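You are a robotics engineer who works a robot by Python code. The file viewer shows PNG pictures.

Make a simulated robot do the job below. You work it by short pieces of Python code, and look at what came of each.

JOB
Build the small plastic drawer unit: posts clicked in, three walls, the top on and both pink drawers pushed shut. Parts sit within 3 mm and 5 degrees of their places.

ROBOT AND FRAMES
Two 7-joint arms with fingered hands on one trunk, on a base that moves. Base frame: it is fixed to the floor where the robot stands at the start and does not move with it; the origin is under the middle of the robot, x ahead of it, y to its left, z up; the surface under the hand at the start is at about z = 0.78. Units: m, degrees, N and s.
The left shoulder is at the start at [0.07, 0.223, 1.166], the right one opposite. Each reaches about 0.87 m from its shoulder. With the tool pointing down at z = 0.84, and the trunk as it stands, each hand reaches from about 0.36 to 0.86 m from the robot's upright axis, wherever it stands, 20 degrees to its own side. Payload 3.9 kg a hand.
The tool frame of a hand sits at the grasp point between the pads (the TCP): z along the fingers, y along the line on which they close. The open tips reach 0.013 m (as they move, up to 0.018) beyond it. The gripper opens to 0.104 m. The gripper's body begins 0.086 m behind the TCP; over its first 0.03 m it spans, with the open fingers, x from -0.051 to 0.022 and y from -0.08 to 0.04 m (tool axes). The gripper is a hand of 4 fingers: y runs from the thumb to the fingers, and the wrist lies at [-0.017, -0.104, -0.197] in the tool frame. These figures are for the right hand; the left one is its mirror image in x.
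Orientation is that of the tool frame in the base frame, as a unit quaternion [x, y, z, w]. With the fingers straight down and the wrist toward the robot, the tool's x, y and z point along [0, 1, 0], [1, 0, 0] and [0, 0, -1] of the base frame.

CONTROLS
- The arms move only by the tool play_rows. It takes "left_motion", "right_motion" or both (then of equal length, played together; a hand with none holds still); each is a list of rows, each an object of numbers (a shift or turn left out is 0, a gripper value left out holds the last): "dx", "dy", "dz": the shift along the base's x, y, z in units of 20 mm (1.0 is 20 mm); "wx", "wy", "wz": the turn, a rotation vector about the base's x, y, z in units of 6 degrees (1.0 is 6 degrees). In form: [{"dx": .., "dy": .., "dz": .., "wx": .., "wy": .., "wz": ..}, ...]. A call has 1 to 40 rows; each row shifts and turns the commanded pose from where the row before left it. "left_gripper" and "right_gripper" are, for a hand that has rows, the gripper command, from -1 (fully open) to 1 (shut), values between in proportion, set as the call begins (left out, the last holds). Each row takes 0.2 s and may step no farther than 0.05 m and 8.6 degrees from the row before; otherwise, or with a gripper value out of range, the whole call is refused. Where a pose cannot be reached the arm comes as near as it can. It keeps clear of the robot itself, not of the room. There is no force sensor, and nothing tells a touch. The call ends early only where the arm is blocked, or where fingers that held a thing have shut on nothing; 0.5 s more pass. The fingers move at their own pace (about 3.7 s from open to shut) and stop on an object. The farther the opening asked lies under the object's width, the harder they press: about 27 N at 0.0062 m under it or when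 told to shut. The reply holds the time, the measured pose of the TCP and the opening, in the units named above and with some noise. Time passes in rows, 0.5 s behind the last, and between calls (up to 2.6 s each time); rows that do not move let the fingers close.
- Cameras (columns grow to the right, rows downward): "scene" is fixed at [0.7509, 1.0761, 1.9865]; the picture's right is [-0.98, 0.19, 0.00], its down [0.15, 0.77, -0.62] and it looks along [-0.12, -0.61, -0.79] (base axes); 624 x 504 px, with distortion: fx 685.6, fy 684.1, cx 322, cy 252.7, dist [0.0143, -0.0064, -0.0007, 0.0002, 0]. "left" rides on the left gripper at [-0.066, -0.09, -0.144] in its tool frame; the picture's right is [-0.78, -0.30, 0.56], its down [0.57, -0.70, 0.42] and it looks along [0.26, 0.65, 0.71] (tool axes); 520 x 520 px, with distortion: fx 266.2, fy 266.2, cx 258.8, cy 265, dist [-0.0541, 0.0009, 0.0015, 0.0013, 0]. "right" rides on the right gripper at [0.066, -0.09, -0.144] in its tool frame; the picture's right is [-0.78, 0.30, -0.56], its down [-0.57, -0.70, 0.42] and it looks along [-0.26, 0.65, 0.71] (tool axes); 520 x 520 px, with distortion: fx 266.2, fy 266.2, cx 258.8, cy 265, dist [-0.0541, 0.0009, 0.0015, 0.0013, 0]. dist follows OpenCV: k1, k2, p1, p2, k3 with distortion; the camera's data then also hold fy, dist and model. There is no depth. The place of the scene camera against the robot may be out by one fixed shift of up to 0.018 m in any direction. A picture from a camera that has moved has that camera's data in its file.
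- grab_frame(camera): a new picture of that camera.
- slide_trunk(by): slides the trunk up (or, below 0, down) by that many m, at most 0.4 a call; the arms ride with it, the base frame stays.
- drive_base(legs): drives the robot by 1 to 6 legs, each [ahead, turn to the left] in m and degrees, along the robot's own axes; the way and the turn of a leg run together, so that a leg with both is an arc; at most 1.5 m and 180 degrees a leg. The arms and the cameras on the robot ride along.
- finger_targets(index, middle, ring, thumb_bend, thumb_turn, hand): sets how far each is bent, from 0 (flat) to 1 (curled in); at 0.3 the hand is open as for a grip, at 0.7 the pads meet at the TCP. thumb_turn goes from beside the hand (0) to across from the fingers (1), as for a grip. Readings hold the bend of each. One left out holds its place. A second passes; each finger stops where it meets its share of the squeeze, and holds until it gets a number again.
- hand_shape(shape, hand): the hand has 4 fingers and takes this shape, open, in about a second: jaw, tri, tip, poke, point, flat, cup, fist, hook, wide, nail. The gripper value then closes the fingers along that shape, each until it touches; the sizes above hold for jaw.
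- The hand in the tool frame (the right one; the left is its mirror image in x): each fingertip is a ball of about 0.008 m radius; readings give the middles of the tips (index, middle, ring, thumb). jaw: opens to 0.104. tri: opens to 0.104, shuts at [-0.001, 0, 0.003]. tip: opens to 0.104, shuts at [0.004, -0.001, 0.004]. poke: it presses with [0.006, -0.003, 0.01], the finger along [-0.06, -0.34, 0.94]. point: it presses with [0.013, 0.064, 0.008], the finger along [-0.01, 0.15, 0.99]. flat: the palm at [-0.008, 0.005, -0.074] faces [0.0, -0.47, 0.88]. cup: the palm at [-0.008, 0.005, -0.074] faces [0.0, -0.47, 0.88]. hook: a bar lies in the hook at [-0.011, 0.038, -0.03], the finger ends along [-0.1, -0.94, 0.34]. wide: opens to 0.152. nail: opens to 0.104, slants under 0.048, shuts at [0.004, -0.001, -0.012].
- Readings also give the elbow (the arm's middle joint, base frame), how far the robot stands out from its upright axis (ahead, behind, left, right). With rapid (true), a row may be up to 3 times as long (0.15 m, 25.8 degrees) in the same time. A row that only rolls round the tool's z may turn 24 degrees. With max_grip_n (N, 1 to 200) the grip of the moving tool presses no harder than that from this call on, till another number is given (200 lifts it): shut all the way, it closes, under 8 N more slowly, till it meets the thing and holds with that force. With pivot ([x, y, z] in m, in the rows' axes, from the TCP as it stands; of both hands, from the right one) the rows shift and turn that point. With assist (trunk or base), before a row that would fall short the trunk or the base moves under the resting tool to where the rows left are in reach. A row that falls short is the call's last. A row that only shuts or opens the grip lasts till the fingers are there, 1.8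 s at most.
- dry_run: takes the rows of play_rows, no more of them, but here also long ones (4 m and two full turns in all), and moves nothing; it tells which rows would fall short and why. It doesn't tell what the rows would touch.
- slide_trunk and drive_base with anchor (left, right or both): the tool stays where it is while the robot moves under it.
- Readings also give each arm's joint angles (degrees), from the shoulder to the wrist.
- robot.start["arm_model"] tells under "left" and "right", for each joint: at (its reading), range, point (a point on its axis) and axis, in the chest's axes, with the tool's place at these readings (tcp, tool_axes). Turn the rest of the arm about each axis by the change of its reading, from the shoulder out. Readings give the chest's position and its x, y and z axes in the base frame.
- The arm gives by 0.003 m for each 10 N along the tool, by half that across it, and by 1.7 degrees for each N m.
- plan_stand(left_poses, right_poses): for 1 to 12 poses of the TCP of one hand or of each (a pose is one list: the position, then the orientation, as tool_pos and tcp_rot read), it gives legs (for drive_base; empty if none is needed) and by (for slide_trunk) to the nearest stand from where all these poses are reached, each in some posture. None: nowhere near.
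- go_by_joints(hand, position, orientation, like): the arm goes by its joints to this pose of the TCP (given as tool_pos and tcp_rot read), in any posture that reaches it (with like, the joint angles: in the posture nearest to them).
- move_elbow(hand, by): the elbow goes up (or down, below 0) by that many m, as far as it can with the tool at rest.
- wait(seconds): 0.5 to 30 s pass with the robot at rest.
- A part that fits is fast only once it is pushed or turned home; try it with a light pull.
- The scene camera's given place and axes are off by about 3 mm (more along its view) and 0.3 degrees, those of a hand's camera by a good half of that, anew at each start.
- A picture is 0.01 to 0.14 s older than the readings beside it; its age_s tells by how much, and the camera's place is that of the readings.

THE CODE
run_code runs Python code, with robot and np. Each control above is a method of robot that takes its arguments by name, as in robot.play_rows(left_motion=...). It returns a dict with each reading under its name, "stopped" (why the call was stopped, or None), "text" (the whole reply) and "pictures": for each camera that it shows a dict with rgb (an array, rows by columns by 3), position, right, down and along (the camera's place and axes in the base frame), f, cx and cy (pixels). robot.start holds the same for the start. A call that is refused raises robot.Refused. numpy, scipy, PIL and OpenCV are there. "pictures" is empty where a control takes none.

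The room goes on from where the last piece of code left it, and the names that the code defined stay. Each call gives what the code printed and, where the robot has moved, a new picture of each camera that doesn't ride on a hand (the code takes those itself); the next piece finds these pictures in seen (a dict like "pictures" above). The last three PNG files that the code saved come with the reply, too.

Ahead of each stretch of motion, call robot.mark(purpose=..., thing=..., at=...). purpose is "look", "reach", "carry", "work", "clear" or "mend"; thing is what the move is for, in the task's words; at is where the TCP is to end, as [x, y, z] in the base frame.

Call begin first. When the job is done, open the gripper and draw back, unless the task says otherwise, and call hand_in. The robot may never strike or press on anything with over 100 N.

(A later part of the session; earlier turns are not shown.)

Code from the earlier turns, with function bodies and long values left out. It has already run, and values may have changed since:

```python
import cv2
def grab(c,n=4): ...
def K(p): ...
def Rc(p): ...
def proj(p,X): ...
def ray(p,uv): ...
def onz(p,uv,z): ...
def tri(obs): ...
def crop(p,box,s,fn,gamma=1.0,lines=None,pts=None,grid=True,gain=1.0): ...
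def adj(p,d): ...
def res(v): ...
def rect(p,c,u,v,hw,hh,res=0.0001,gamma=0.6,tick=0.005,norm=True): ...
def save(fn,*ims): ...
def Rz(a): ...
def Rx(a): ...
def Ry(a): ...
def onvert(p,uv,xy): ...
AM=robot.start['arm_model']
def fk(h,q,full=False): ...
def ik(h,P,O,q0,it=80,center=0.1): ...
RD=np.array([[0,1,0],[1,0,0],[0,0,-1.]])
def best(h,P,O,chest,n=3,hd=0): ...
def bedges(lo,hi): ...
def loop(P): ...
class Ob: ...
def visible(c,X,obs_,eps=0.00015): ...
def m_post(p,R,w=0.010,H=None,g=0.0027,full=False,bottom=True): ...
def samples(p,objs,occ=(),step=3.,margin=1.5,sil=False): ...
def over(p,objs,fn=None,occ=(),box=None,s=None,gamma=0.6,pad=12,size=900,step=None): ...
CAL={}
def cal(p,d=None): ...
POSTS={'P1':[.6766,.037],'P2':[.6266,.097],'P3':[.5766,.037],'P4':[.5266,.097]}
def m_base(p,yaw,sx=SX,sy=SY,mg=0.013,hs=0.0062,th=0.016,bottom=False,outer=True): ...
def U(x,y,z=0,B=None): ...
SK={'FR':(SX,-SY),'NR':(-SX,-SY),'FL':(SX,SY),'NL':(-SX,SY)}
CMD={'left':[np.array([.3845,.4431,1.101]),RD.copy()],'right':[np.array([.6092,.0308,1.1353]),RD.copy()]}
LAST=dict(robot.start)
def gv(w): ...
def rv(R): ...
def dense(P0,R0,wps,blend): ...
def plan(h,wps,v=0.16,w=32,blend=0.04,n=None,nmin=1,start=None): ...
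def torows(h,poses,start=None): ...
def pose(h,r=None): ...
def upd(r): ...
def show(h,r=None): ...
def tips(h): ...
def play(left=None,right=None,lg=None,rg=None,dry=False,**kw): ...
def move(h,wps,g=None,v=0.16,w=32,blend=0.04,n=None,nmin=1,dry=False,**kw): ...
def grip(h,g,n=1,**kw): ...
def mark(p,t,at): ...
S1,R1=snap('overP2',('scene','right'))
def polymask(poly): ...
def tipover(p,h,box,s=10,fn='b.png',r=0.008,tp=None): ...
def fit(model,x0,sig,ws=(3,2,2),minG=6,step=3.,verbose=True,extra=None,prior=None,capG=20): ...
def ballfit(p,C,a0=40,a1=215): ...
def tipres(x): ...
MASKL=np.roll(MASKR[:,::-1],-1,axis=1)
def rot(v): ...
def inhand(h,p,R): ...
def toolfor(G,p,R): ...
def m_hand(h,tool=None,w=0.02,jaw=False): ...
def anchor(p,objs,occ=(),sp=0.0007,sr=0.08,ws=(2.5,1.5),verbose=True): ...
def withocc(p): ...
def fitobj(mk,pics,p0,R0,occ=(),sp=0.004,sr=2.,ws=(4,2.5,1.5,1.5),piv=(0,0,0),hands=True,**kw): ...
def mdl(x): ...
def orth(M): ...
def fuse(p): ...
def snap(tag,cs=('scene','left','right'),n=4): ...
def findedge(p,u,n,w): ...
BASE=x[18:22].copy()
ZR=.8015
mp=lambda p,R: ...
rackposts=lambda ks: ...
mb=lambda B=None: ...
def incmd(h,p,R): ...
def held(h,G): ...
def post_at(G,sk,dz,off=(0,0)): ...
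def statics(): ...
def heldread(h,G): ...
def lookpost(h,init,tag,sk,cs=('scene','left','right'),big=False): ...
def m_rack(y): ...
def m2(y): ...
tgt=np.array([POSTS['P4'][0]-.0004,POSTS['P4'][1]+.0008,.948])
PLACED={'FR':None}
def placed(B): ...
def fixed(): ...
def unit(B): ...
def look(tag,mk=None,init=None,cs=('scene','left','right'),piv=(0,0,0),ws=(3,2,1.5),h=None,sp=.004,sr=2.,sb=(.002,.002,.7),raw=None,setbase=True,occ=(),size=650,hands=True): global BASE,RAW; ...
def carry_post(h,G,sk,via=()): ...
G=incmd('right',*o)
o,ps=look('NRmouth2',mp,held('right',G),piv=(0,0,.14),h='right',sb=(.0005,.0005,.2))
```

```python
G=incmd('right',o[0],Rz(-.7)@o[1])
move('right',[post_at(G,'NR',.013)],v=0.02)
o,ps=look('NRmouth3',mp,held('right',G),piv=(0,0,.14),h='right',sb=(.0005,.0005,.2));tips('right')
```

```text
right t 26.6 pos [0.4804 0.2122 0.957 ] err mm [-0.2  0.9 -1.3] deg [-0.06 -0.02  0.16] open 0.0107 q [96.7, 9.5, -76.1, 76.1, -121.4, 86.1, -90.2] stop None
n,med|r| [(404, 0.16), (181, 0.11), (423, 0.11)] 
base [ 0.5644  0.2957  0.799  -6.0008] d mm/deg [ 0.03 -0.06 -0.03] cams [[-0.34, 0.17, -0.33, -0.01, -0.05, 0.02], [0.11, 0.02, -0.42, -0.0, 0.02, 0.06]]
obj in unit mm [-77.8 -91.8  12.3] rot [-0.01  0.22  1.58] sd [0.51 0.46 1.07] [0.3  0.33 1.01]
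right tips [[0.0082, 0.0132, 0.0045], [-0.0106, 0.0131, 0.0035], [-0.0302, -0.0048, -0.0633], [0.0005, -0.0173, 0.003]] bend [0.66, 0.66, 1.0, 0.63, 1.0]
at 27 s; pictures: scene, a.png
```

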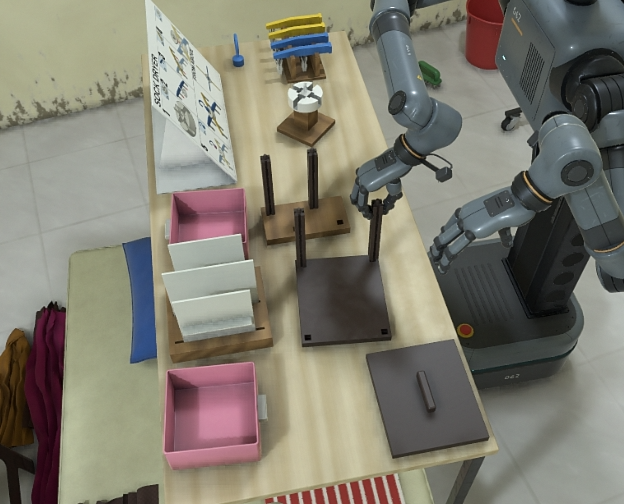

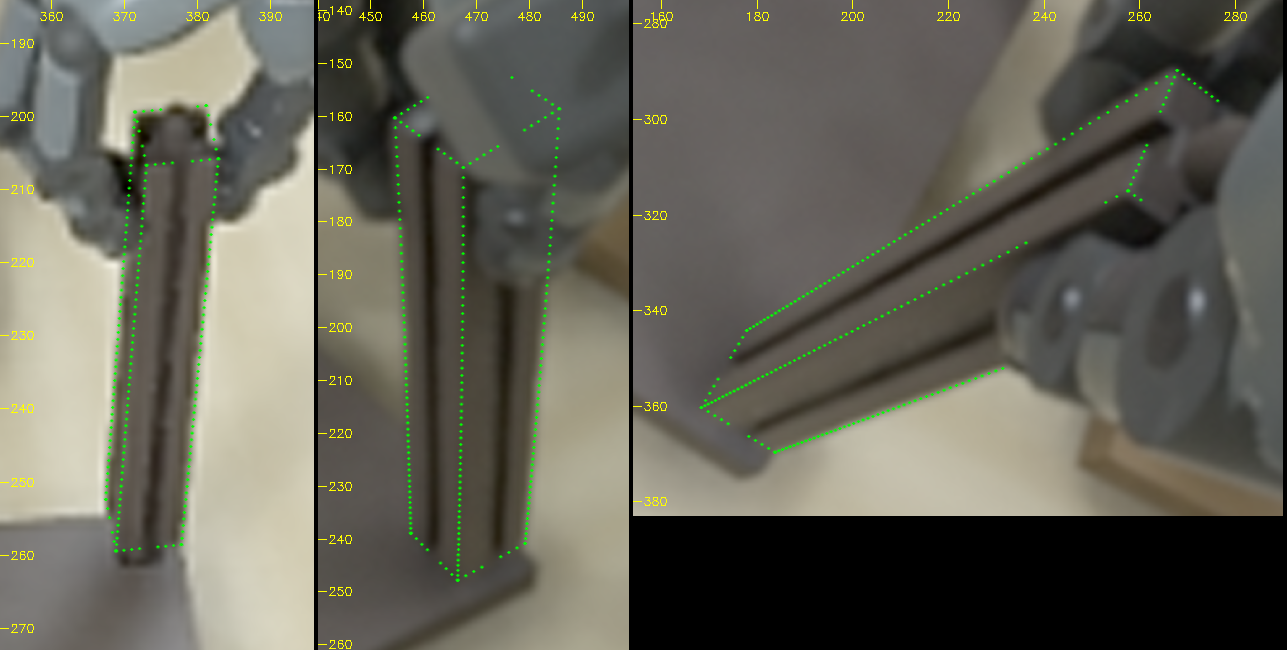

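```python
G=incmd('right',o[0]+[.0002,0,0],Rz(BASE[3]+.8))
move('right',[post_at(G,'NR',.012),post_at(G,'NR',.007)],v=0.02,blend=.001)
dz=pose('right')[0][2]-CMD['right'][0][2]
if dz<0.002:
    mark('work','post',post_at(G,'NR',.0015)[0])
    move('right',[post_at(G,'NR',-.007)],v=0.03)
o,ps=look('NRpress',mp,heldread('right',G),piv=(0,0,.14),h='right',sb=(.0008,.0008,.3));tips('right')
```

```text
right t 27.7 pos [0.4827 0.2112 0.9534] err mm [1.6 0.2 0.4] deg [ 0.01 -0.1  -0.17] open 0.0107 q [96.5, 9.0, -76.5, 75.6, -121.6, 86.3, -89.2] stop None
right t 28.8 pos [0.4802 0.2128 0.9458] err mm [-0.9  1.8  6.8] deg [ 0.24 -0.35 -0.09] open 0.0114 q [96.0, 8.6, -77.3, 75.5, -122.3, 85.6, -88.6] stop None
n,med|r| [(399, 0.16), (145, 0.11), (418, 0.12)] 
base [ 0.5644  0.2958  0.799  -5.9385] d mm/deg [-0.02  0.09  0.06] cams [[0.01, 0.2, -0.57, 0.0, 0.03, 0.03], [0.64, 0.36, 0.07, -0.05, 0.12, 0.07]]
obj in unit mm [-76.7 -92.1   1. ] rot [-0.   -0.04  1.17] sd [0.55 0.49 1.1 ] [0.33 0.36 1.2 ]
right tips [[0.0082, 0.0132, 0.0045], [-0.0106, 0.0131, 0.0035], [-0.0302, -0.0048, -0.0633], [-0.0007, -0.0172, 0.0019]] bend [0.66, 0.66, 1.0, 0.63, 1.0]
at 29 s; pictures: scene, a.png
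```

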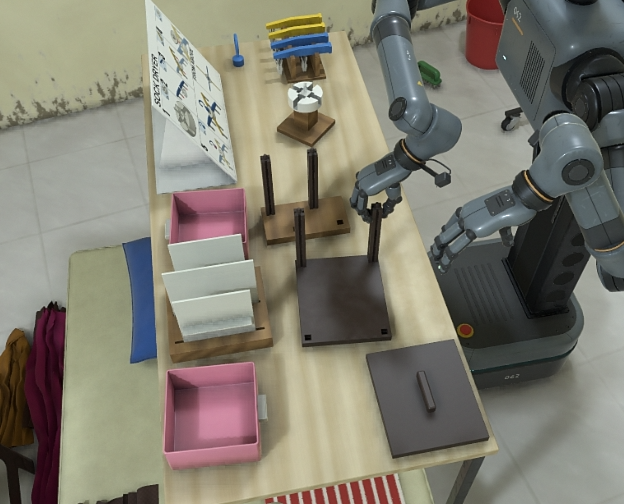

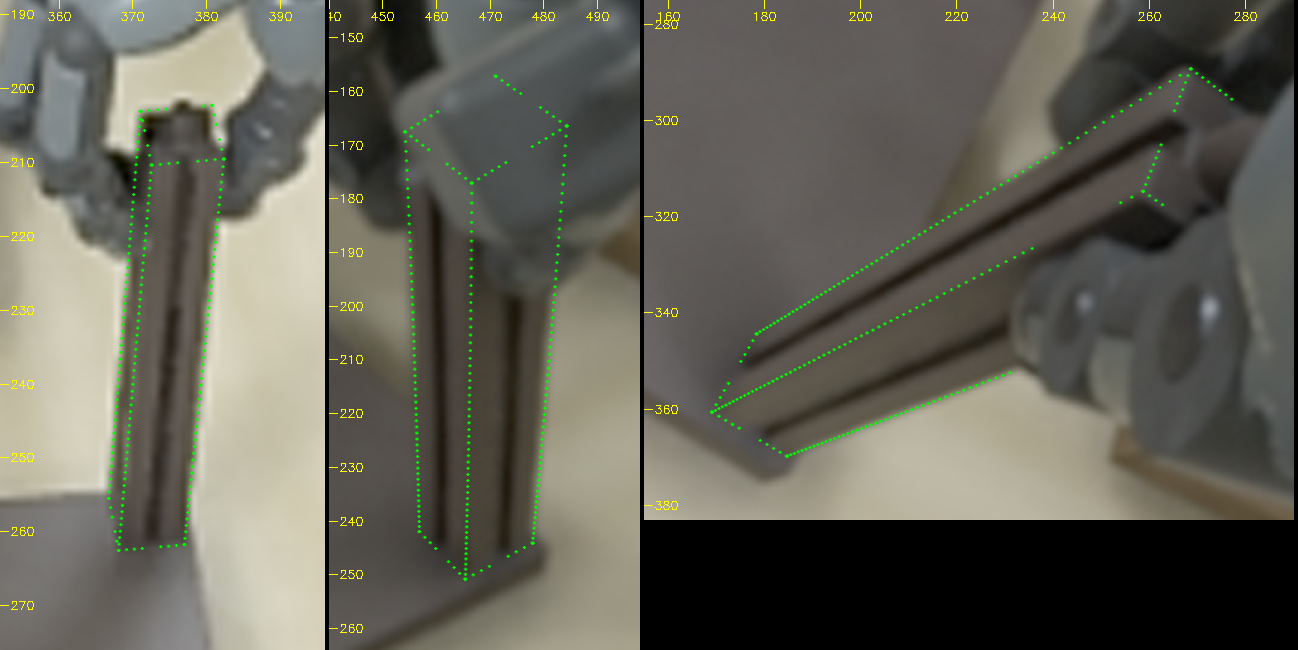

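```python
def pulltest(h,G,sk,dz=.005,cs=('scene','left','right')):
    move(h,[post_at(G,sk,dz)],v=0.04)
    raw=snap(sk+'pull',cs);cp=[cal(q) for q in raw];oc=[withocc(q)+[mp(*held(h,G))]+fixed() for q in raw]
    b0=mb(np.zeros(4))
    def m(x):
        R=Rz(BASE[3])@rot(x[3:]);p=BASE[:3]+x[:3];ob=[Ob(p,R,b0.boxes,b0.E)]+[mp(p+R@np.array([*SK[k],.0015]),R) for k in PLACED]
        return [(q,ob,c) for q,c in zip(cp,oc)]
    x,sd=fit(m,np.zeros(6),[.003]*3+[1.5]*3,ws=(4,2.5,1.5))
    print('plate rise at sockets mm',{k:round(1000*(x[2]+(rot(x[3:])@np.array([*v,0]))[2]),1) for k,v in SK.items()},x)
pulltest('right',G,'NR')
```

```text
right t 30.0 pos [0.4807 0.211  0.9492] err mm [-0.5  0.  -1.8] deg [-0.07 -0.01 -0.15] open 0.0113 q [96.4, 9.0, -77.0, 75.8, -121.6, 86.0, -88.8] stop None
n,med|r| [(231, 0.14), (200, 0.27), (332, 0.11)] 
plate rise at sockets mm {'FR': np.float64(0.3), 'NR': np.float64(3.1), 'FL': np.float64(0.2), 'NL': np.float64(3.0)} [-0.0023 -0.0008  0.0016 -0.0368  1.041  -0.0447]
at 30 s; pictures: scene
```

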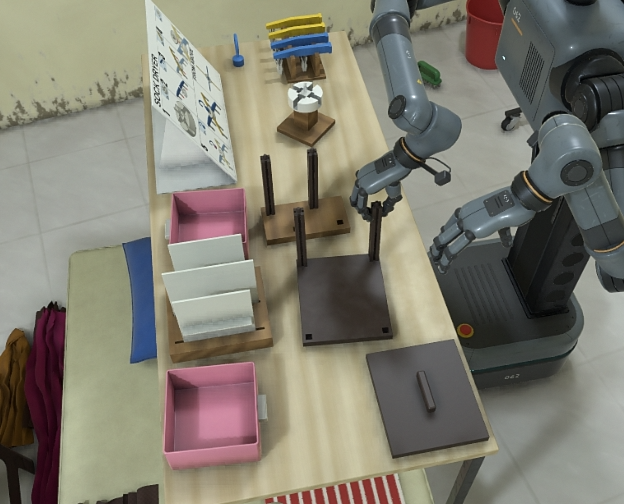

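```python
move('right',[post_at(G,'NR',.0012)],v=0.04)
PARKR=np.array([.46,-.2,1.09])
mark('clear','post',PARKR)
grip('right',gv(.046))
STAND=['P1','P3'];PLACED={'FR':None,'NR':None}
c=CMD['right'][0].copy()
pr=plan('right',[(c+[0,0,.04],CMD['right'][1]),c+[0,0,.11],(PARKR,Rz(75)@RD)],v=.2,w=36,blend=[.02,.05])
tgt=np.array([POSTS['P1'][0]-.0002,POSTS['P1'][1]-.001,.948])
pl=plan('left',[[*tgt[:2],1.075],[*tgt[:2],.998]],v=.2,blend=.06)
pl=[tuple(CMD['left'])]*6+pl
print(len(pr),len(pl),[round(float(np.linalg.norm(pr[min(i,len(pr)-1)][0]-pl[i][0])),2) for i in range(len(pl))])
play(left=pl,right=pr,dry=True)
def simarm(h,poses,q=None,chest=None,hd=None):
    q=np.array(LAST[h+'_joint angles'] if q is None else q);chest=np.array(LAST['chest position'] if chest is None else chest);hd=LAST['robot x, y, heading'][2] if hd is None else hd;ms=[]
    for P,O in poses:
        q,e,m=ik(h,Rz(-hd)@(P-chest),Rz(-hd)@O,q,16,0.15);ms.append(int(m) if e<.002 else -int(e*1000))
    print(h,'margins',ms,'q',q.round());return q
simarm('right',pr);simarm('left',pl)
```

```text
right t 30.5 pos [0.4813 0.2114 0.9487] err mm [0.1 0.4 1.5] deg [-0.07 -0.18 -0.15] open 0.0113 q [96.3, 8.8, -77.1, 75.7, -121.7, 85.9, -88.7] stop None
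right t 32.1 pos [0.4822 0.2111 0.9467] err mm [ 1.   0.1 -0.5] deg [-0.07 -0.18 -0.15] open 0.0455 q [96.3, 8.8, -77.1, 75.6, -121.7, 85.8, -88.8] stop None
15 23 [0.29, 0.28, 0.26, 0.27, 0.31, 0.34, 0.37, 0.38, 0.39, 0.39, 0.4, 0.41, 0.42, 0.43, 0.41, 0.39, 0.37, 0.35, 0.33, 0.32, 0.32, 0.33, 0.33]
23 right hand would fall short: row 11, 12, 13, 14, 15 (row 11: joint 7 at its end (1 is at the shoulder); short by 0.017 m and 5.0 degrees; another posture of the arm reaches the last pose; with assist the robot looks for a place from which the rows are in reach)
left fingertips at the last pose, as now bent (base frame): [[0.734, 0.024, 0.996], [0.735, 0.047, 0.995], [0.735, 0.071, 0.999], [0.615, 0.036, 0.998]]
right fingertips at the last pose, as now bent (base frame): [[0.459, -0.168, 1.086], [0.479, -0.173, 1.086], [0.488, -0.215, 1.145], [0.452, -0.231, 1.088]]
right margins [31, 31, 34, 38, 42, 44, 37, 33, 18, 3, -60, -124, -180, -221, -234] q [  37.   52.    0.  102.  -88.  103. -172.]
left margins [7, 7, 7, 7, 7, 7, 7, 6, 6, 6, 7, 9, 12, 16, 8, 3, -16, -66, -126, -186, -219, -228, -232] q [-66. 147.  69.  96.  74. -49.  83.]
at 32 s; pictures: scene
```

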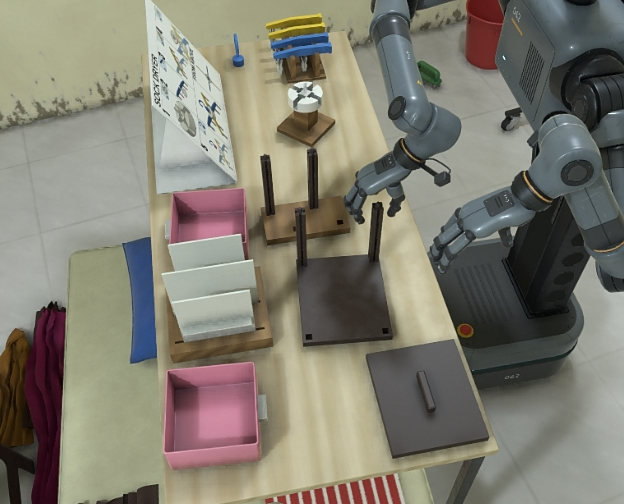

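```python
pr=plan('right',[(c+[0,0,.04],CMD['right'][1]),c+[0,0,.11],(PARKR,Rz(20)@RD)],v=.2,w=36,blend=[.02,.05])
play(left=pl,right=pr,dry=True)
def family(h,P,O,q,chest=None,hd=0,steps=60):
    chest=np.array(LAST['chest position'] if chest is None else chest);P=Rz(-hd)@(np.array(P)-chest);O=Rz(-hd)@O
    rg=np.array(AM[h]['range']);q0,e,m=ik(h,P,O,q,80,0.1)
    if e>.002: return []
    out={}
    for sg in (1,-1):
        q=q0.copy();nv=None
        for i in range(steps):
            p,o,pts,axs=fk(h,q,True);J=np.vstack([np.cross(axs,p-pts).T,axs.T]);n=np.linalg.svd(J)[2][-1]
            n=n*sg*np.sign(n[2]+1e-9) if nv is None else n*np.sign(n@nv);nv=n
            out[sg*i]=(q.round(),(Rz(hd)@pts[3]+chest).round(2),round(float(np.minimum(q-rg[:,0],rg[:,1]-q).min())))
            q,e,m=ik(h,P,O,q+n*12,8,0)
            if e>.002 or m<.5: break
    return [out[k] for k in sorted(out)]
for P in [[.385,.443,1.101],[.53,.24,1.09],[.676,.036,1.05],[.676,.036,.948],[.576,.036,.948],[.497,.397,.948]]:
    print(P)
    for f in family('left',P,RD,[50,30,60,90,90,-90,-40])[::2]: print('   ',*f)
```

```text
23 every row is in reach
left fingertips at the last pose, as now bent (base frame): [[0.734, 0.024, 0.996], [0.735, 0.047, 0.995], [0.735, 0.071, 0.999], [0.615, 0.036, 0.998]]
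right fingertips at the last pose, as now bent (base frame): [[0.486, -0.18, 1.086], [0.493, -0.199, 1.086], [0.464, -0.23, 1.144], [0.43, -0.211, 1.087]]
[0.385, 0.443, 1.101]
    [   0.   50.   46.  137.   69. -113.   16.] [0.09 0.46 1.  ] 2
    [ -14.   60.   51.  137.   78. -100.   19.] [0.04 0.48 1.05] 7
    [-30.  68.  59. 136.  84. -88.  21.] [-0.01  0.49  1.1 ] 8
    [-47.  73.  69. 136.  90. -77.  21.] [-0.04  0.49  1.15] 8
    [-65.  76.  81. 135.  94. -67.  21.] [-0.06  0.49  1.2 ] 1
[0.53, 0.24, 1.09]
    [ 148.   95. -142.  134.   78.  -53.   65.] [0.14 0.46 1.34] 5
    [ 132.   98. -124.  135.   77.  -57.   64.] [0.15 0.47 1.32] 9
    [ 116.  100. -107.  135.   76.  -60.   64.] [0.15 0.48 1.3 ] 9
    [100. 100. -89. 135.  76. -63.  63.] [0.15 0.48 1.29] 9
    [ 84.  99. -72. 135.  76. -65.  62.] [0.16 0.49 1.27] 9
    [ 68.  97. -54. 135.  76. -69.  61.] [0.16 0.49 1.25] 9
    [ 53.  93. -37. 134.  74. -74.  60.] [0.17 0.49 1.22] 10
    [ 41.  84. -23. 133.  69. -83.  57.] [0.19 0.49 1.18] 11
    [ 35.  69. -13. 132.  61. -94.  53.] [0.21 0.47 1.11] 12
    [  34.   54.   -8.  130.   51. -106.   46.] [0.24 0.44 1.05] 9
[0.676, 0.036, 1.05]
    [ 141.   25. -146.   94.  118.  -25.   72.] [0.28 0.17 1.41] 1
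    [ 135.   34. -137.   95.  102.  -32.   78.] [0.3  0.22 1.4 ] 10
    [ 126.   42. -124.   96.   90.  -43.   80.] [0.32 0.26 1.37] 23
    [ 115.   47. -109.   96.   80.  -53.   79.] [0.33 0.3  1.33] 38
    [103.  49. -94.  96.  72. -63.  76.] [0.35 0.32 1.28] 48
    [ 90.  48. -78.  95.  64. -72.  72.] [0.35 0.33 1.23] 43
    [ 79.  43. -63.  94.  54. -81.  67.] [0.36 0.33 1.18] 34
    [ 69.  35. -50.  92.  44. -89.  60.] [0.36 0.3  1.12] 26
    [ 62.  24. -38.  89.  31. -95.  51.] [0.36 0.27 1.08] 20
    [ 58.  13. -27.  86.  18. -99.  41.] [0.35 0.22 1.04] 16
    [  56.    1.  -16.   83.    3. -100.   31.] [0.33 0.18 1.03] 15
    [ 56. -10.  -5.  81. -11. -99.  22.] [0.32 0.13 1.02] 13
    [ 59. -21.   8.  78. -25. -96.  13.] [0.3  0.08 1.03] 2
[0.676, 0.036, 0.948]
    [ 129.   24. -146.   95.   83.  -20.  102.] [0.33 0.18 1.36] 1
    [ 121.   34. -134.   95.   75.  -32.   97.] [0.34 0.24 1.34] 13
    [ 110.   42. -119.   95.   69.  -43.   92.] [0.35 0.28 1.3 ] 28
    [  98.   45. -104.   95.   62.  -54.   86.] [0.36 0.31 1.25] 43
    [ 85.  45. -88.  95.  55. -63.  80.] [0.36 0.33 1.2 ] 49
    [ 73.  42. -73.  93.  47. -71.  73.] [0.36 0.33 1.14] 44
    [ 63.  35. -59.  92.  38. -79.  65.] [0.35 0.32 1.09] 36
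    [ 54.  26. -46.  89.  27. -85.  55.] [0.33 0.29 1.04] 30
    [ 48.  15. -34.  86.  15. -88.  45.] [0.32 0.24 1.  ] 27
    [ 45.   3. -23.  84.   2. -90.  35.] [0.3  0.19 0.98] 25
    [ 44.  -9. -11.  81. -11. -88.  24.] [0.28 0.14 0.98] 14
    [ 45. -21.   2.  78. -24. -85.  15.] [0.27 0.09 0.99] 2
[0.576, 0.036, 0.948]
    [ 134.   37. -142.  118.   59.  -31.  123.] [0.3  0.24 1.39] 5
    [ 123.   46. -130.  119.   58.  -43.  113.] [0.32 0.29 1.36] 17
    [ 111.   52. -117.  119.   56.  -53.  105.] [0.33 0.33 1.31] 25
    [  97.   55. -102.  119.   53.  -63.   98.] [0.34 0.36 1.26] 25
    [ 82.  55. -87. 118.  48. -72.  92.] [0.34 0.37 1.2 ] 26
    [ 69.  51. -72. 117.  43. -80.  84.] [0.33 0.37 1.14] 27
    [ 56.  44. -59. 116.  35. -88.  75.] [0.32 0.36 1.08] 27
    [ 46.  34. -48. 113.  26. -95.  65.] [0.3  0.33 1.02] 20
    [ 38.  22. -39. 111.  14. -99.  54.] [0.28 0.29 0.97] 16
    [  33.    9.  -32.  108.    2. -101.   42.] [0.26 0.23 0.94] 14
    [  29.   -5.  -24.  105.  -11. -100.   30.] [0.23 0.17 0.93] 15
    [ 26. -19. -17. 103. -24. -96.  18.] [0.21 0.11 0.93] 4
[0.497, 0.397, 0.948]
    [-65. 104.  46. 125.  64. -37.  48.] [0.07 0.5  1.25] 1
    [-47. 102.  31. 126.  65. -40.  46.] [0.06 0.5  1.23] 18
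    [-30.  95.  18. 127.  64. -47.  43.] [0.06 0.51 1.2 ] 17
    [-19.  82.  12. 128.  60. -58.  36.] [0.05 0.51 1.13] 16
    [-11.  66.  11. 128.  54. -71.  29.] [0.06 0.49 1.05] 16
    [ -4.  50.  13. 127.  46. -83.  20.] [0.08 0.45 0.99] 17
    [  2.  35.  16. 126.  37. -93.  10.] [0.11 0.4  0.94] 18
    [   9.   21.   20.  125.   26. -101.   -1.] [0.15 0.33 0.91] 14
    [  17.    8.   26.  124.   14. -106.  -13.] [0.19 0.27 0.9 ] 9
    [  26.   -3.   33.  122.    2. -108.  -26.] [0.22 0.21 0.92] 7
    [  36.  -11.   43.  120.  -10. -108.  -38.] [0.26 0.17 0.94] 7
    [  48.  -18.   55.  118.  -20. -105.  -49.] [0.28 0.13 0.98] 5
    [  61.  -21.   69.  117.  -30. -101.  -58.] [0.31 0.1  1.03] 2
    [ 75. -22.  84. 116. -38. -96. -67.] [0.33 0.08 1.08] 1
    [ 89. -20.  98. 115. -46. -90. -75.] [0.34 0.07 1.13] 3
    [102. -15. 113. 113. -53. -82. -82.] [0.35 0.08 1.19] 8
    [114.  -7. 126. 112. -61. -72. -89.] [0.35 0.09 1.26] 16
    [124.   3. 137. 111. -69. -61. -95.] [0.34 0.12 1.32] 10
    [ 132.   16.  146.  109.  -78.  -49. -100.] [0.32 0.17 1.37] 1
at 32 s; pictures: scene
```

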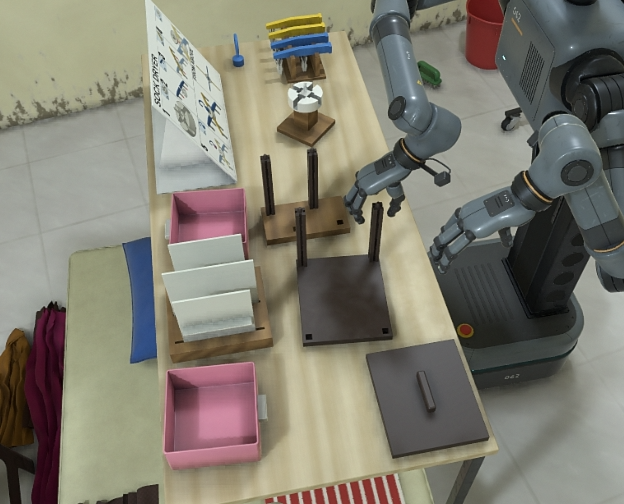

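```python
mark('reach','post',tgt)
upd(robot.hand_shape(shape='tri',hand='left'))
play(left=pl,right=pr,lg=gv(.046))
print(LAST['left_elbow'],LAST['chest position']);tips('left')
raw=snap('overP1',('scene','left'));raw[1]['mask']=np.roll(R1['mask'][:,::-1],-1,axis=1)|MASKL
_,ps=look('overP1',raw=raw,h='left',ws=(4,3,2,1.5))
L4=raw[1];S4=raw[0]
tipover(ps[1],'left',(210,250,310,390),8)
p1=fitobj(mp,ps,[*POSTS['P1'],ZR],np.eye(3),sr=[.2,.2,2],ws=(2,1.5))
```

```text
left t 38.1 pos [0.6748 0.0357 0.9982] err mm [-0.7 -0.3  0.2] deg [0.   0.   0.08] open 0.0458 q [66.3, 35.7, -54.6, 92.7, 41.6, -84.0, 62.6] stop None
right t 38.1 pos [ 0.459  -0.2009  1.0893] err mm [-1.  -0.9 -0.7] deg [-0.23 -0.12 -0.05] open 0.0455 q [69.3, 105.8, -52.4, 124.9, -80.7, 58.6, -157.1] stop None
[0.3531, 0.3151, 1.1023] [0.0009, -0.001, 1.1657]
left tips [[-0.0102, 0.0309, 0.0046], [0.0107, 0.0308, 0.0043], [0.0298, -0.0068, -0.0545], [-0.0001, -0.0318, 0.003]] bend [0.52, 0.52, 0.95, 0.52, 1.0]
n,med|r| [(437, 0.17), (418, 0.11)] 
base [ 0.5621  0.2943  0.799  -5.993 ] d mm/deg [-2.31 -1.43 -0.05] cams [[0.4, -0.64, -1.08, -0.0, -0.02, 0.03]]
n,med|r| [(52, 0.19), (55, 0.09)] 
 obj [0.6756 0.0364 0.801 ] rot [-0.08 -0.03 -0.54] sd [0.3  0.34 0.75] [0.15 0.14 1.01]
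at 38 s; pictures: scene, a.png, b.png
```

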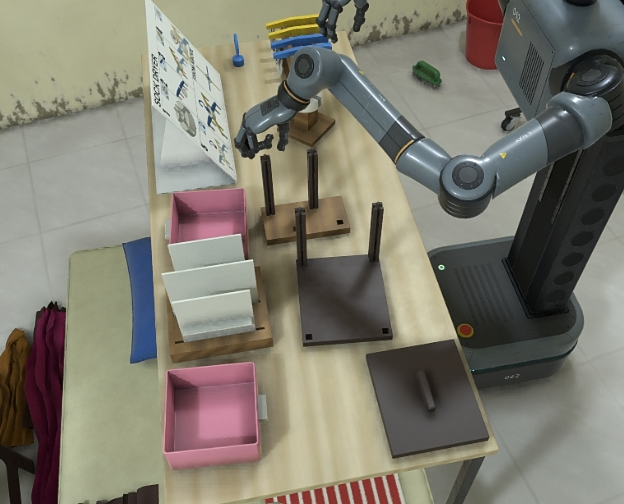

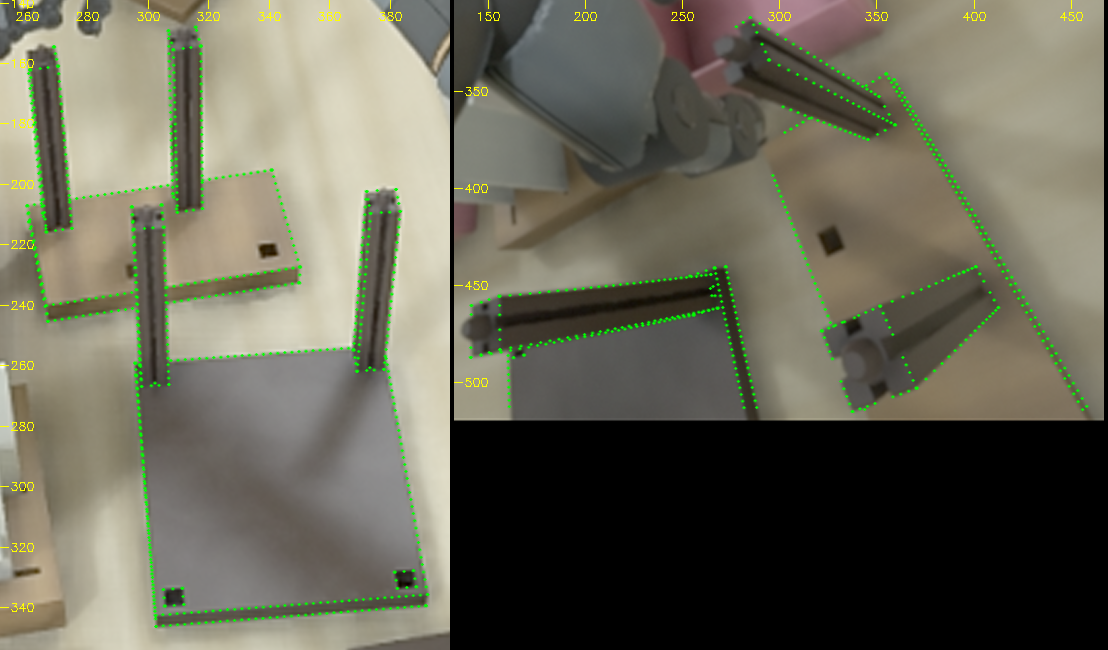

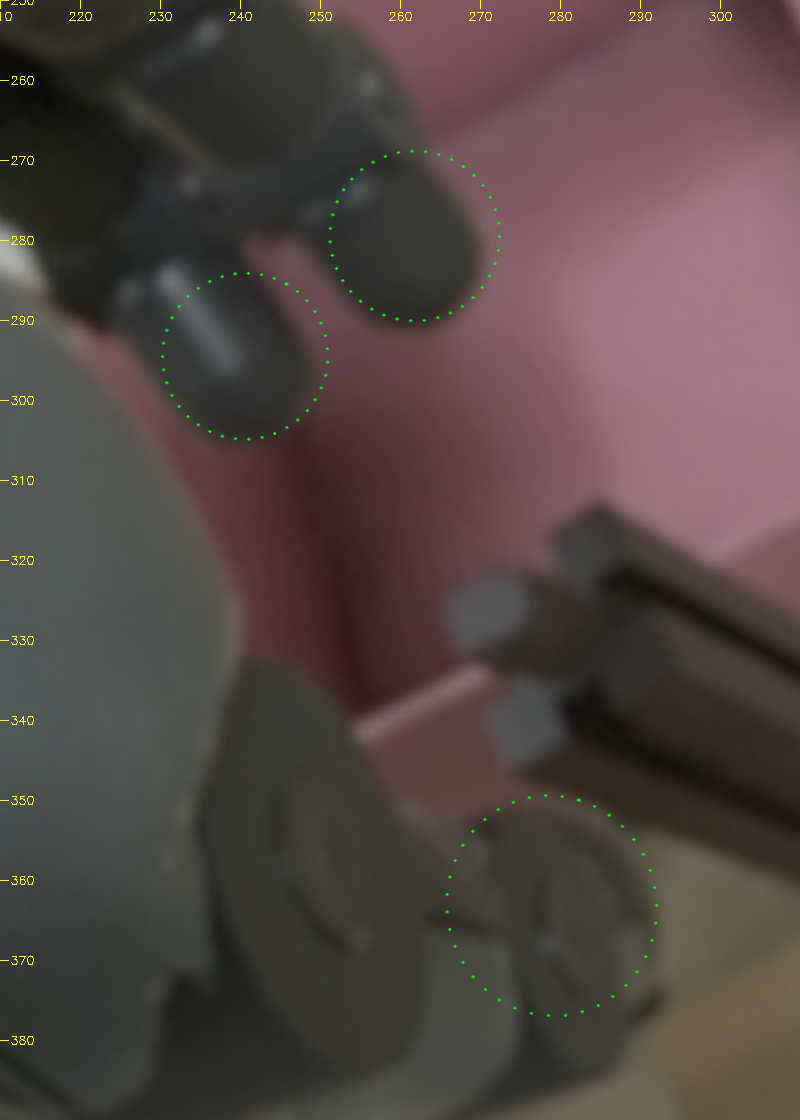

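```python
CAL['left'][:3]+=np.array([.4,-.64,-1.08])*.0006
OFFL=np.array([.0006,-.001,0])
move('left',[tgt+OFFL],v=0.1)
grip('left',1);tips('left')
G=incmd('left',np.array([*POSTS['P1'],ZR]),np.eye(3))
def carry_post(h,G,sk,via=(),dz=.018):
    tp,tR=post_at(G,sk,dz);c=CMD[h][0]
    mark('carry','post',tp-[0,0,dz])
    move(h,[(c+[0,0,.02],CMD[h][1]),c+[0,0,.062]]+[[*v,c[2]+.062] for v in via]+[(tp+[0,0,.025],tR),tp],v=0.15,blend=[.02,.025]+[.07]*len(via)+[.025])
carry_post('left',G,'FL',via=[(.682,.22)])
o,ps=look('overFL',mp,held('left',G),cs=('scene','left'),piv=(0,0,.14),ws=(6,4,2.5,1.5),h='left',sb=(.0004,.0004,.15))
```

```text
left t 39.5 pos [0.6763 0.0356 0.9494] err mm [0.2 0.6 1.4] deg [0.   0.   0.08] open 0.0458 q [62.2, 34.5, -57.2, 91.4, 37.4, -79.7, 63.9] stop None
left t 41.6 pos [0.6764 0.0356 0.9496] err mm [0.3 0.6 1.6] deg [ 0.08 -0.08  0.08] open 0.0092 q [62.1, 34.6, -57.2, 91.4, 37.3, -79.6, 63.9] stop None
left tips [[-0.0082, 0.0122, 0.0045], [0.0109, 0.0119, 0.003], [0.0296, -0.007, -0.0591], [0.0005, -0.0183, 0.0026]] bend [0.66, 0.67, 0.99, 0.63, 1.0]
left t 45.2 pos [0.6491 0.3764 0.9617] err mm [ 0.7  0.6 -1.8] deg [-0.08  0.09 -0.08] open 0.0094 q [36.1, 73.5, -31.3, 98.6, 65.8, -60.8, 24.4] stop None
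n,med|r| [(214, 0.18), (190, 0.04)] 
base [ 0.562   0.2945  0.799  -5.9211] d mm/deg [-0.02  0.18  0.07] cams [[0.29, -0.39, -0.46, 0.03, 0.01, 0.02]]
obj in unit mm [81.3 99.6  7.6] rot [ 1.37  0.06 -1.3 ] sd [0.66 0.5  1.24] [0.27 0.43 1.92]
at 45 s; pictures: scene, a.png
```

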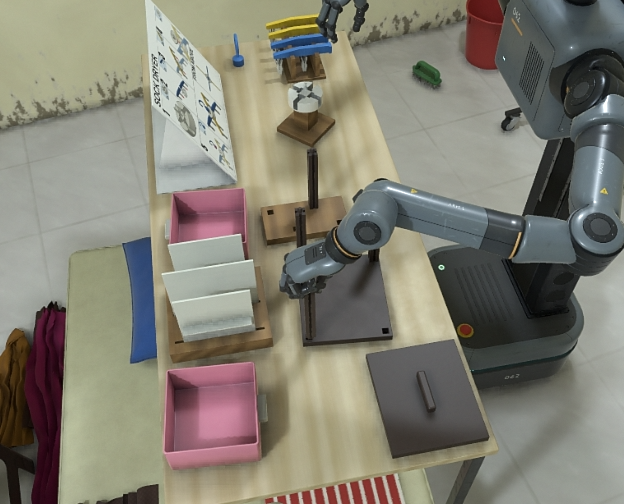

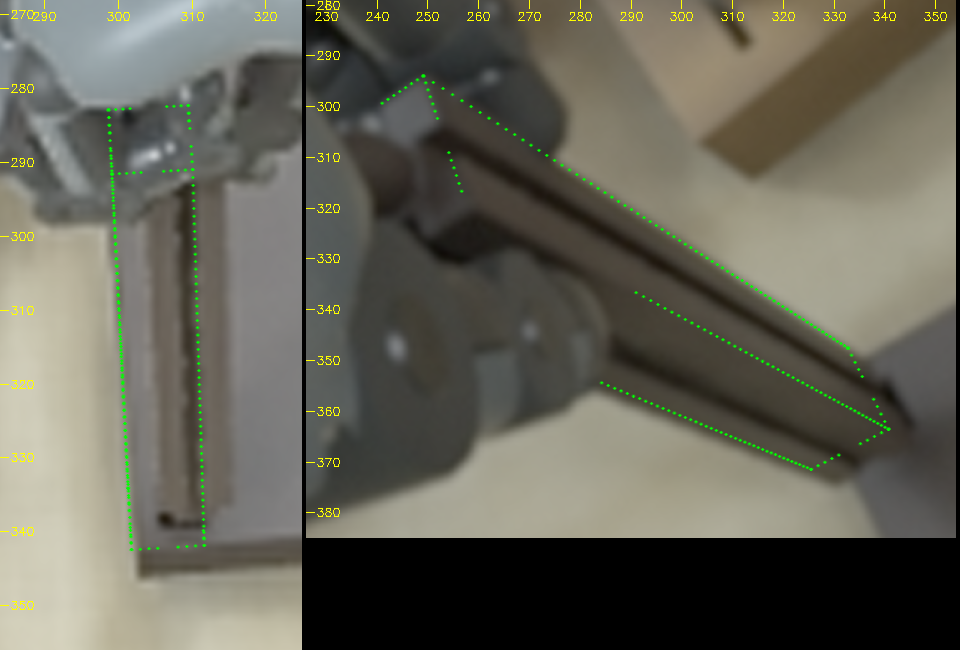

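```python
def score(ps,ob,ocs,cap=14):
    s=0
    for p,oc in zip(ps,ocs):
        I,Tt,u,n=samples(p,[ob],oc,4.)
        if len(I)==0: continue
        im=p['f32'] if 'f32' in p else p.setdefault('f32',p['rgb'].astype(np.float32))
        P=np.stack([u-.8*n,u+.8*n],1).astype(np.float32);v=cv2.remap(im,P[...,0],P[...,1],cv2.INTER_LINEAR)
        s+=np.log1p(np.linalg.norm(v[:,0]-v[:,1],axis=1)/cap).sum()
    return s
def coarse(mk,init,raw,piv,rng_=(3,4),st=.5):
    ps=[cal(q) for q in raw];ocs=[withocc(q)+unit(BASE) for q in ps];c=init[0]+init[1]@np.array(piv);out=[]
    for a in np.arange(-rng_[0],rng_[0]+.01,st):
        for b in np.arange(-rng_[1],rng_[1]+.01,st):
            R=init[1]@rot([a,b,0]);p=c-R@np.array(piv);out.append((score(ps,mk(p,R),ocs),a,b,p,R))
    out.sort(key=lambda t:-t[0]);print('coarse',[(round(t[0]),t[1],t[2]) for t in out[:4]]);return out[0][3:]
def look(tag,mk=None,init=None,cs=('scene','left','right'),piv=(0,0,0),ws=(3,2,1.5),h=None,sp=.004,sr=2.,sb=(.002,.002,.7),raw=None,setbase=True,occ=(),size=650,hands=True,minG=None,pad=14):
    global BASE,RAW
    raw=raw or snap(tag,cs);RAW=raw;cp=[cal(q) for q in raw];oc=[(withocc(q) if hands else [])+list(occ) for q in raw];fx=fixed()
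    for q in cp: q['minG']=(minG or {}).get(q['name'],6 if q['name']=='scene' else (0 if q['name']==h else 9))
    piv=np.array(piv,float)
    def get(x):
        B=BASE+[x[0],x[1],0,x[2]];o=None
        if mk: R=rot(x[6:9])@init[1];o=(init[0]+init[1]@piv+x[3:6]-R@piv,R)
        return B,o,[cal(q,np.r_[e[:3],np.radians(e[3:])]) for q,e in zip(cp,x[9:].reshape(-1,6))]
    def m(x):
        B,o,ps=get(x);ob=fx+unit(B)+([mk(*o)] if mk else []);return [(p,ob,c) for p,c in zip(ps,oc)]
    sig=np.r_[sb,np.ones(3)*sp,np.ones(3)*sr,np.ravel([[.00005]*3+[.004]*3 if q['name']=='scene' else [.0006]*3+[.1]*3 for q in raw])]
    x,sd=fit(m,np.zeros(len(sig)),sig,ws=ws,minG=2.5,capG=12);B,o,ps=get(x)
    print('base',B,'d mm/deg',(x[:3]*[1000,1000,1]).round(2),'cams',(x[9:].reshape(-1,6)*[1e3,1e3,1e3,1,1,1]).round(2)[[q['name']!='scene' for q in raw]].tolist())
    if setbase: BASE=B
    if mk:
        print('obj in unit mm',(Rz(-B[3])@(o[0]-B[:3])*1000).round(1),'rot',rv(Rz(-B[3])@o[1]).round(2),'sd',(sd[3:6]*1000).round(2),sd[6:9].round(2))
        save('a.png',*[over(q,[mk(*o)],size=size,pad=pad,occ=unit(B)) for q in ps])
    else: save('a.png',*[over(q,unit(B)+fx,size=size,pad=8,occ=c) for q,c in zip(ps,oc)])
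    return o,ps
def pinch(h):
    t=np.array(LAST[h+'_fingertips']);return np.array([t[3,0],((t[0,1]+t[1,1])/2+t[3,1])/2,0.003])
def postinit(h,G):
    p,R=held(h,G);c=CMD[h][0]+CMD[h][1]@pinch(h);p=p.copy();p[:2]=(c-R@[0,0,.143])[:2];return p,R
init=coarse(mp,postinit('left',G),RAW,(0,0,.143))
o,ps=look('overFL',mp,init,raw=RAW,piv=(0,0,.143),ws=(2,1.5,1.25,1.25),h='left',sb=(.0004,.0004,.15),sp=[.001,.001,.0015],sr=[.5,.5,2],size=800)
```

```text
coarse [(108, np.float64(2.0), np.float64(1.0)), (105, np.float64(2.5), np.float64(0.5)), (105, np.float64(2.5), np.float64(1.0)), (103, np.float64(2.0), np.float64(1.5))]
n,med|r| [(257, 0.17), (255, 0.07)] 
base [ 0.562   0.2946  0.799  -5.9069] d mm/deg [-0.01  0.07  0.01] cams [[0.33, -0.4, -0.48, 0.01, -0.01, 0.02]]
obj in unit mm [73.3 94.6 17.7] rot [1.41 0.32 1.56] sd [0.36 0.38 0.81] [0.16 0.21 0.94]
at 45 s; pictures: a.png
```

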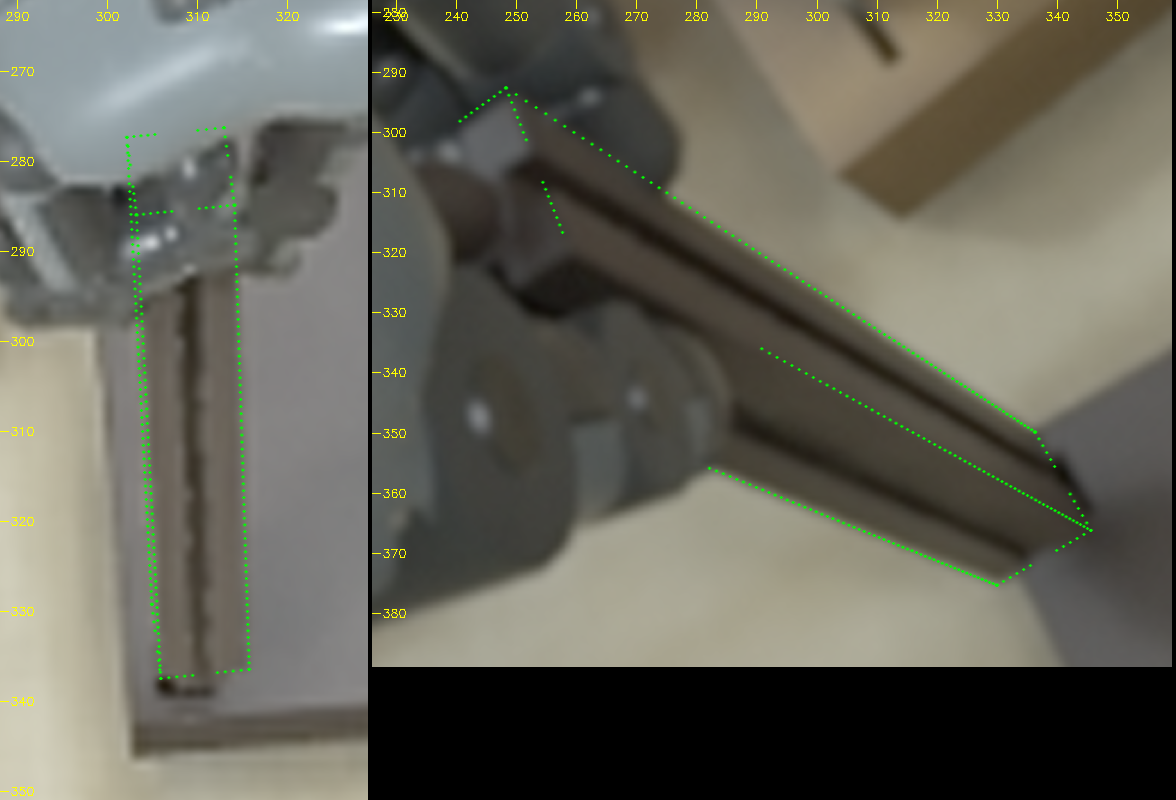

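```python
def halfyaw(o,k=.5):
    r=rv(Rz(-BASE[3])@o[1]);r[2]*=k;return o[0],Rz(BASE[3])@rot(r)
def lookp(h,G,tag,rd=False,cs=('scene','left')):
    return look(tag,mp,(heldread if rd else held)(h,G),cs=cs,piv=(0,0,.143),ws=(2,1.5,1.25,1.25),h=h,sb=(.0004,.0004,.15),sp=[.001,.001,.0012],sr=[.5,.5,1.5],size=700)
G=incmd('left',*halfyaw(o))
move('left',[post_at(G,'FL',.014)],v=0.02)
o,ps=lookp('left',G,'FLmouth')
```

```text
left t 46.2 pos [0.6514 0.3785 0.96  ] err mm [0.  2.1 0.1] deg [ 0.37 -0.01  0.29] open 0.0094 q [35.9, 73.0, -31.0, 97.5, 66.9, -59.8, 23.0] stop None
n,med|r| [(249, 0.18), (255, 0.1)] 
base [ 0.5619  0.2946  0.799  -5.923 ] d mm/deg [-0.12  0.01 -0.02] cams [[0.18, -0.42, -0.09, 0.05, -0.07, -0.03]]
obj in unit mm [77.1 93.2 13.7] rot [ 0.1  -0.24  1.17] sd [0.37 0.36 0.59] [0.15 0.22 0.84]
at 46 s; pictures: scene, a.png
```

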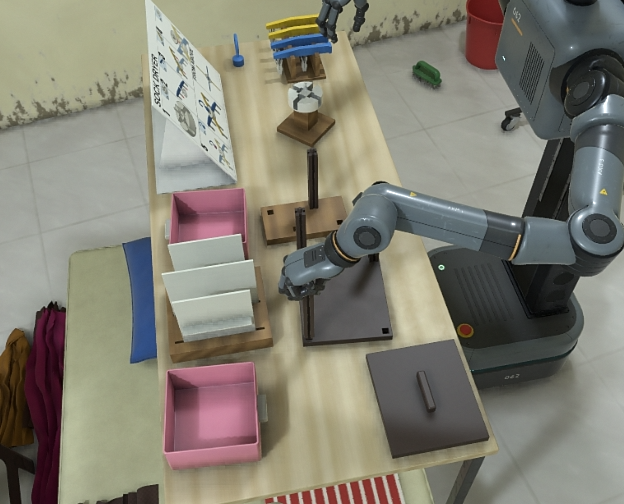

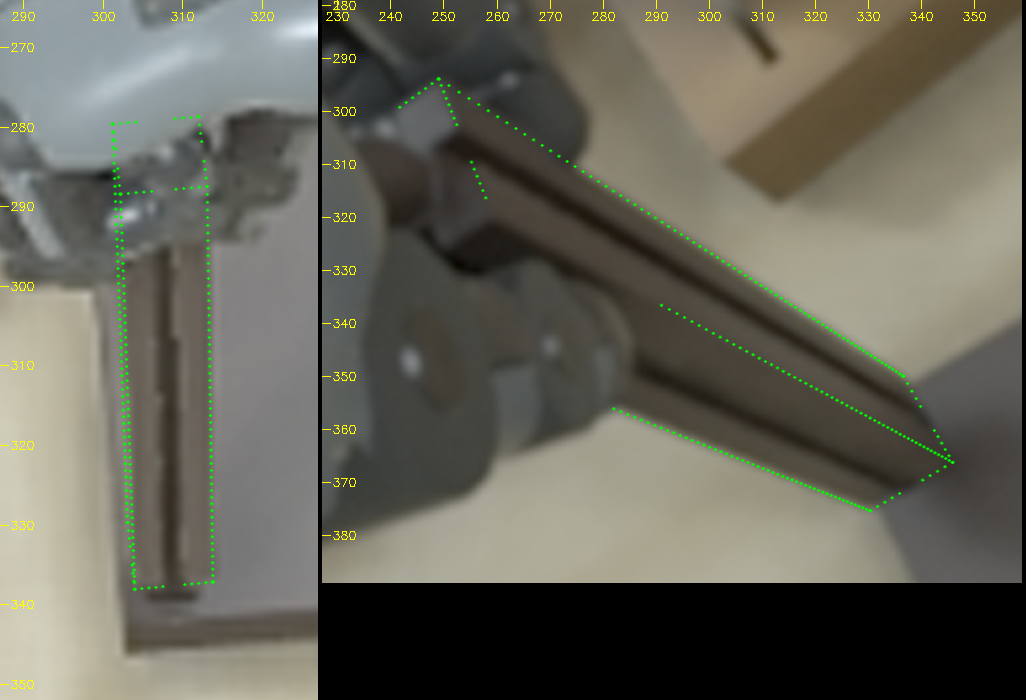

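```python
def insert(h,G,sk):
    move(h,[post_at(G,sk,.013),post_at(G,sk,.0065)],v=0.016,blend=.0005)
    dz=pose(h)[0][2]-CMD[h][0][2]
    if dz<0.0024:
        mark('work','post',post_at(G,sk,.0015)[0])
        move(h,[post_at(G,sk,-.007)],v=0.03)
    return lookp(h,G,sk+'press',rd=True)
G=incmd('left',o[0],Rz(BASE[3]+.4))
o,ps=insert('left',G,'FL');tips('left')
```

```text
left t 47.2 pos [0.6508 0.375  0.9577] err mm [-0.3 -0.2  4.9] deg [-0.12 -0.15  0.2 ] open 0.0095 q [35.7, 72.6, -31.0, 97.3, 67.2, -59.3, 22.5] stop None
n,med|r| [(247, 0.2), (267, 0.09)] 
base [ 0.5619  0.2948  0.799  -5.8451] d mm/deg [0.01 0.18 0.08] cams [[0.39, -0.3, -0.36, 0.08, -0.02, -0.04]]
obj in unit mm [77.3 89.8 11.2] rot [-0.18  0.06  0.93] sd [0.36 0.36 0.58] [0.15 0.19 0.79]
left tips [[-0.0082, 0.0122, 0.0045], [0.0109, 0.0119, 0.003], [0.029, -0.0032, -0.0644], [0.0004, -0.0181, 0.0031]] bend [0.66, 0.67, 1.0, 0.63, 1.0]
at 47 s; pictures: scene, a.png
```

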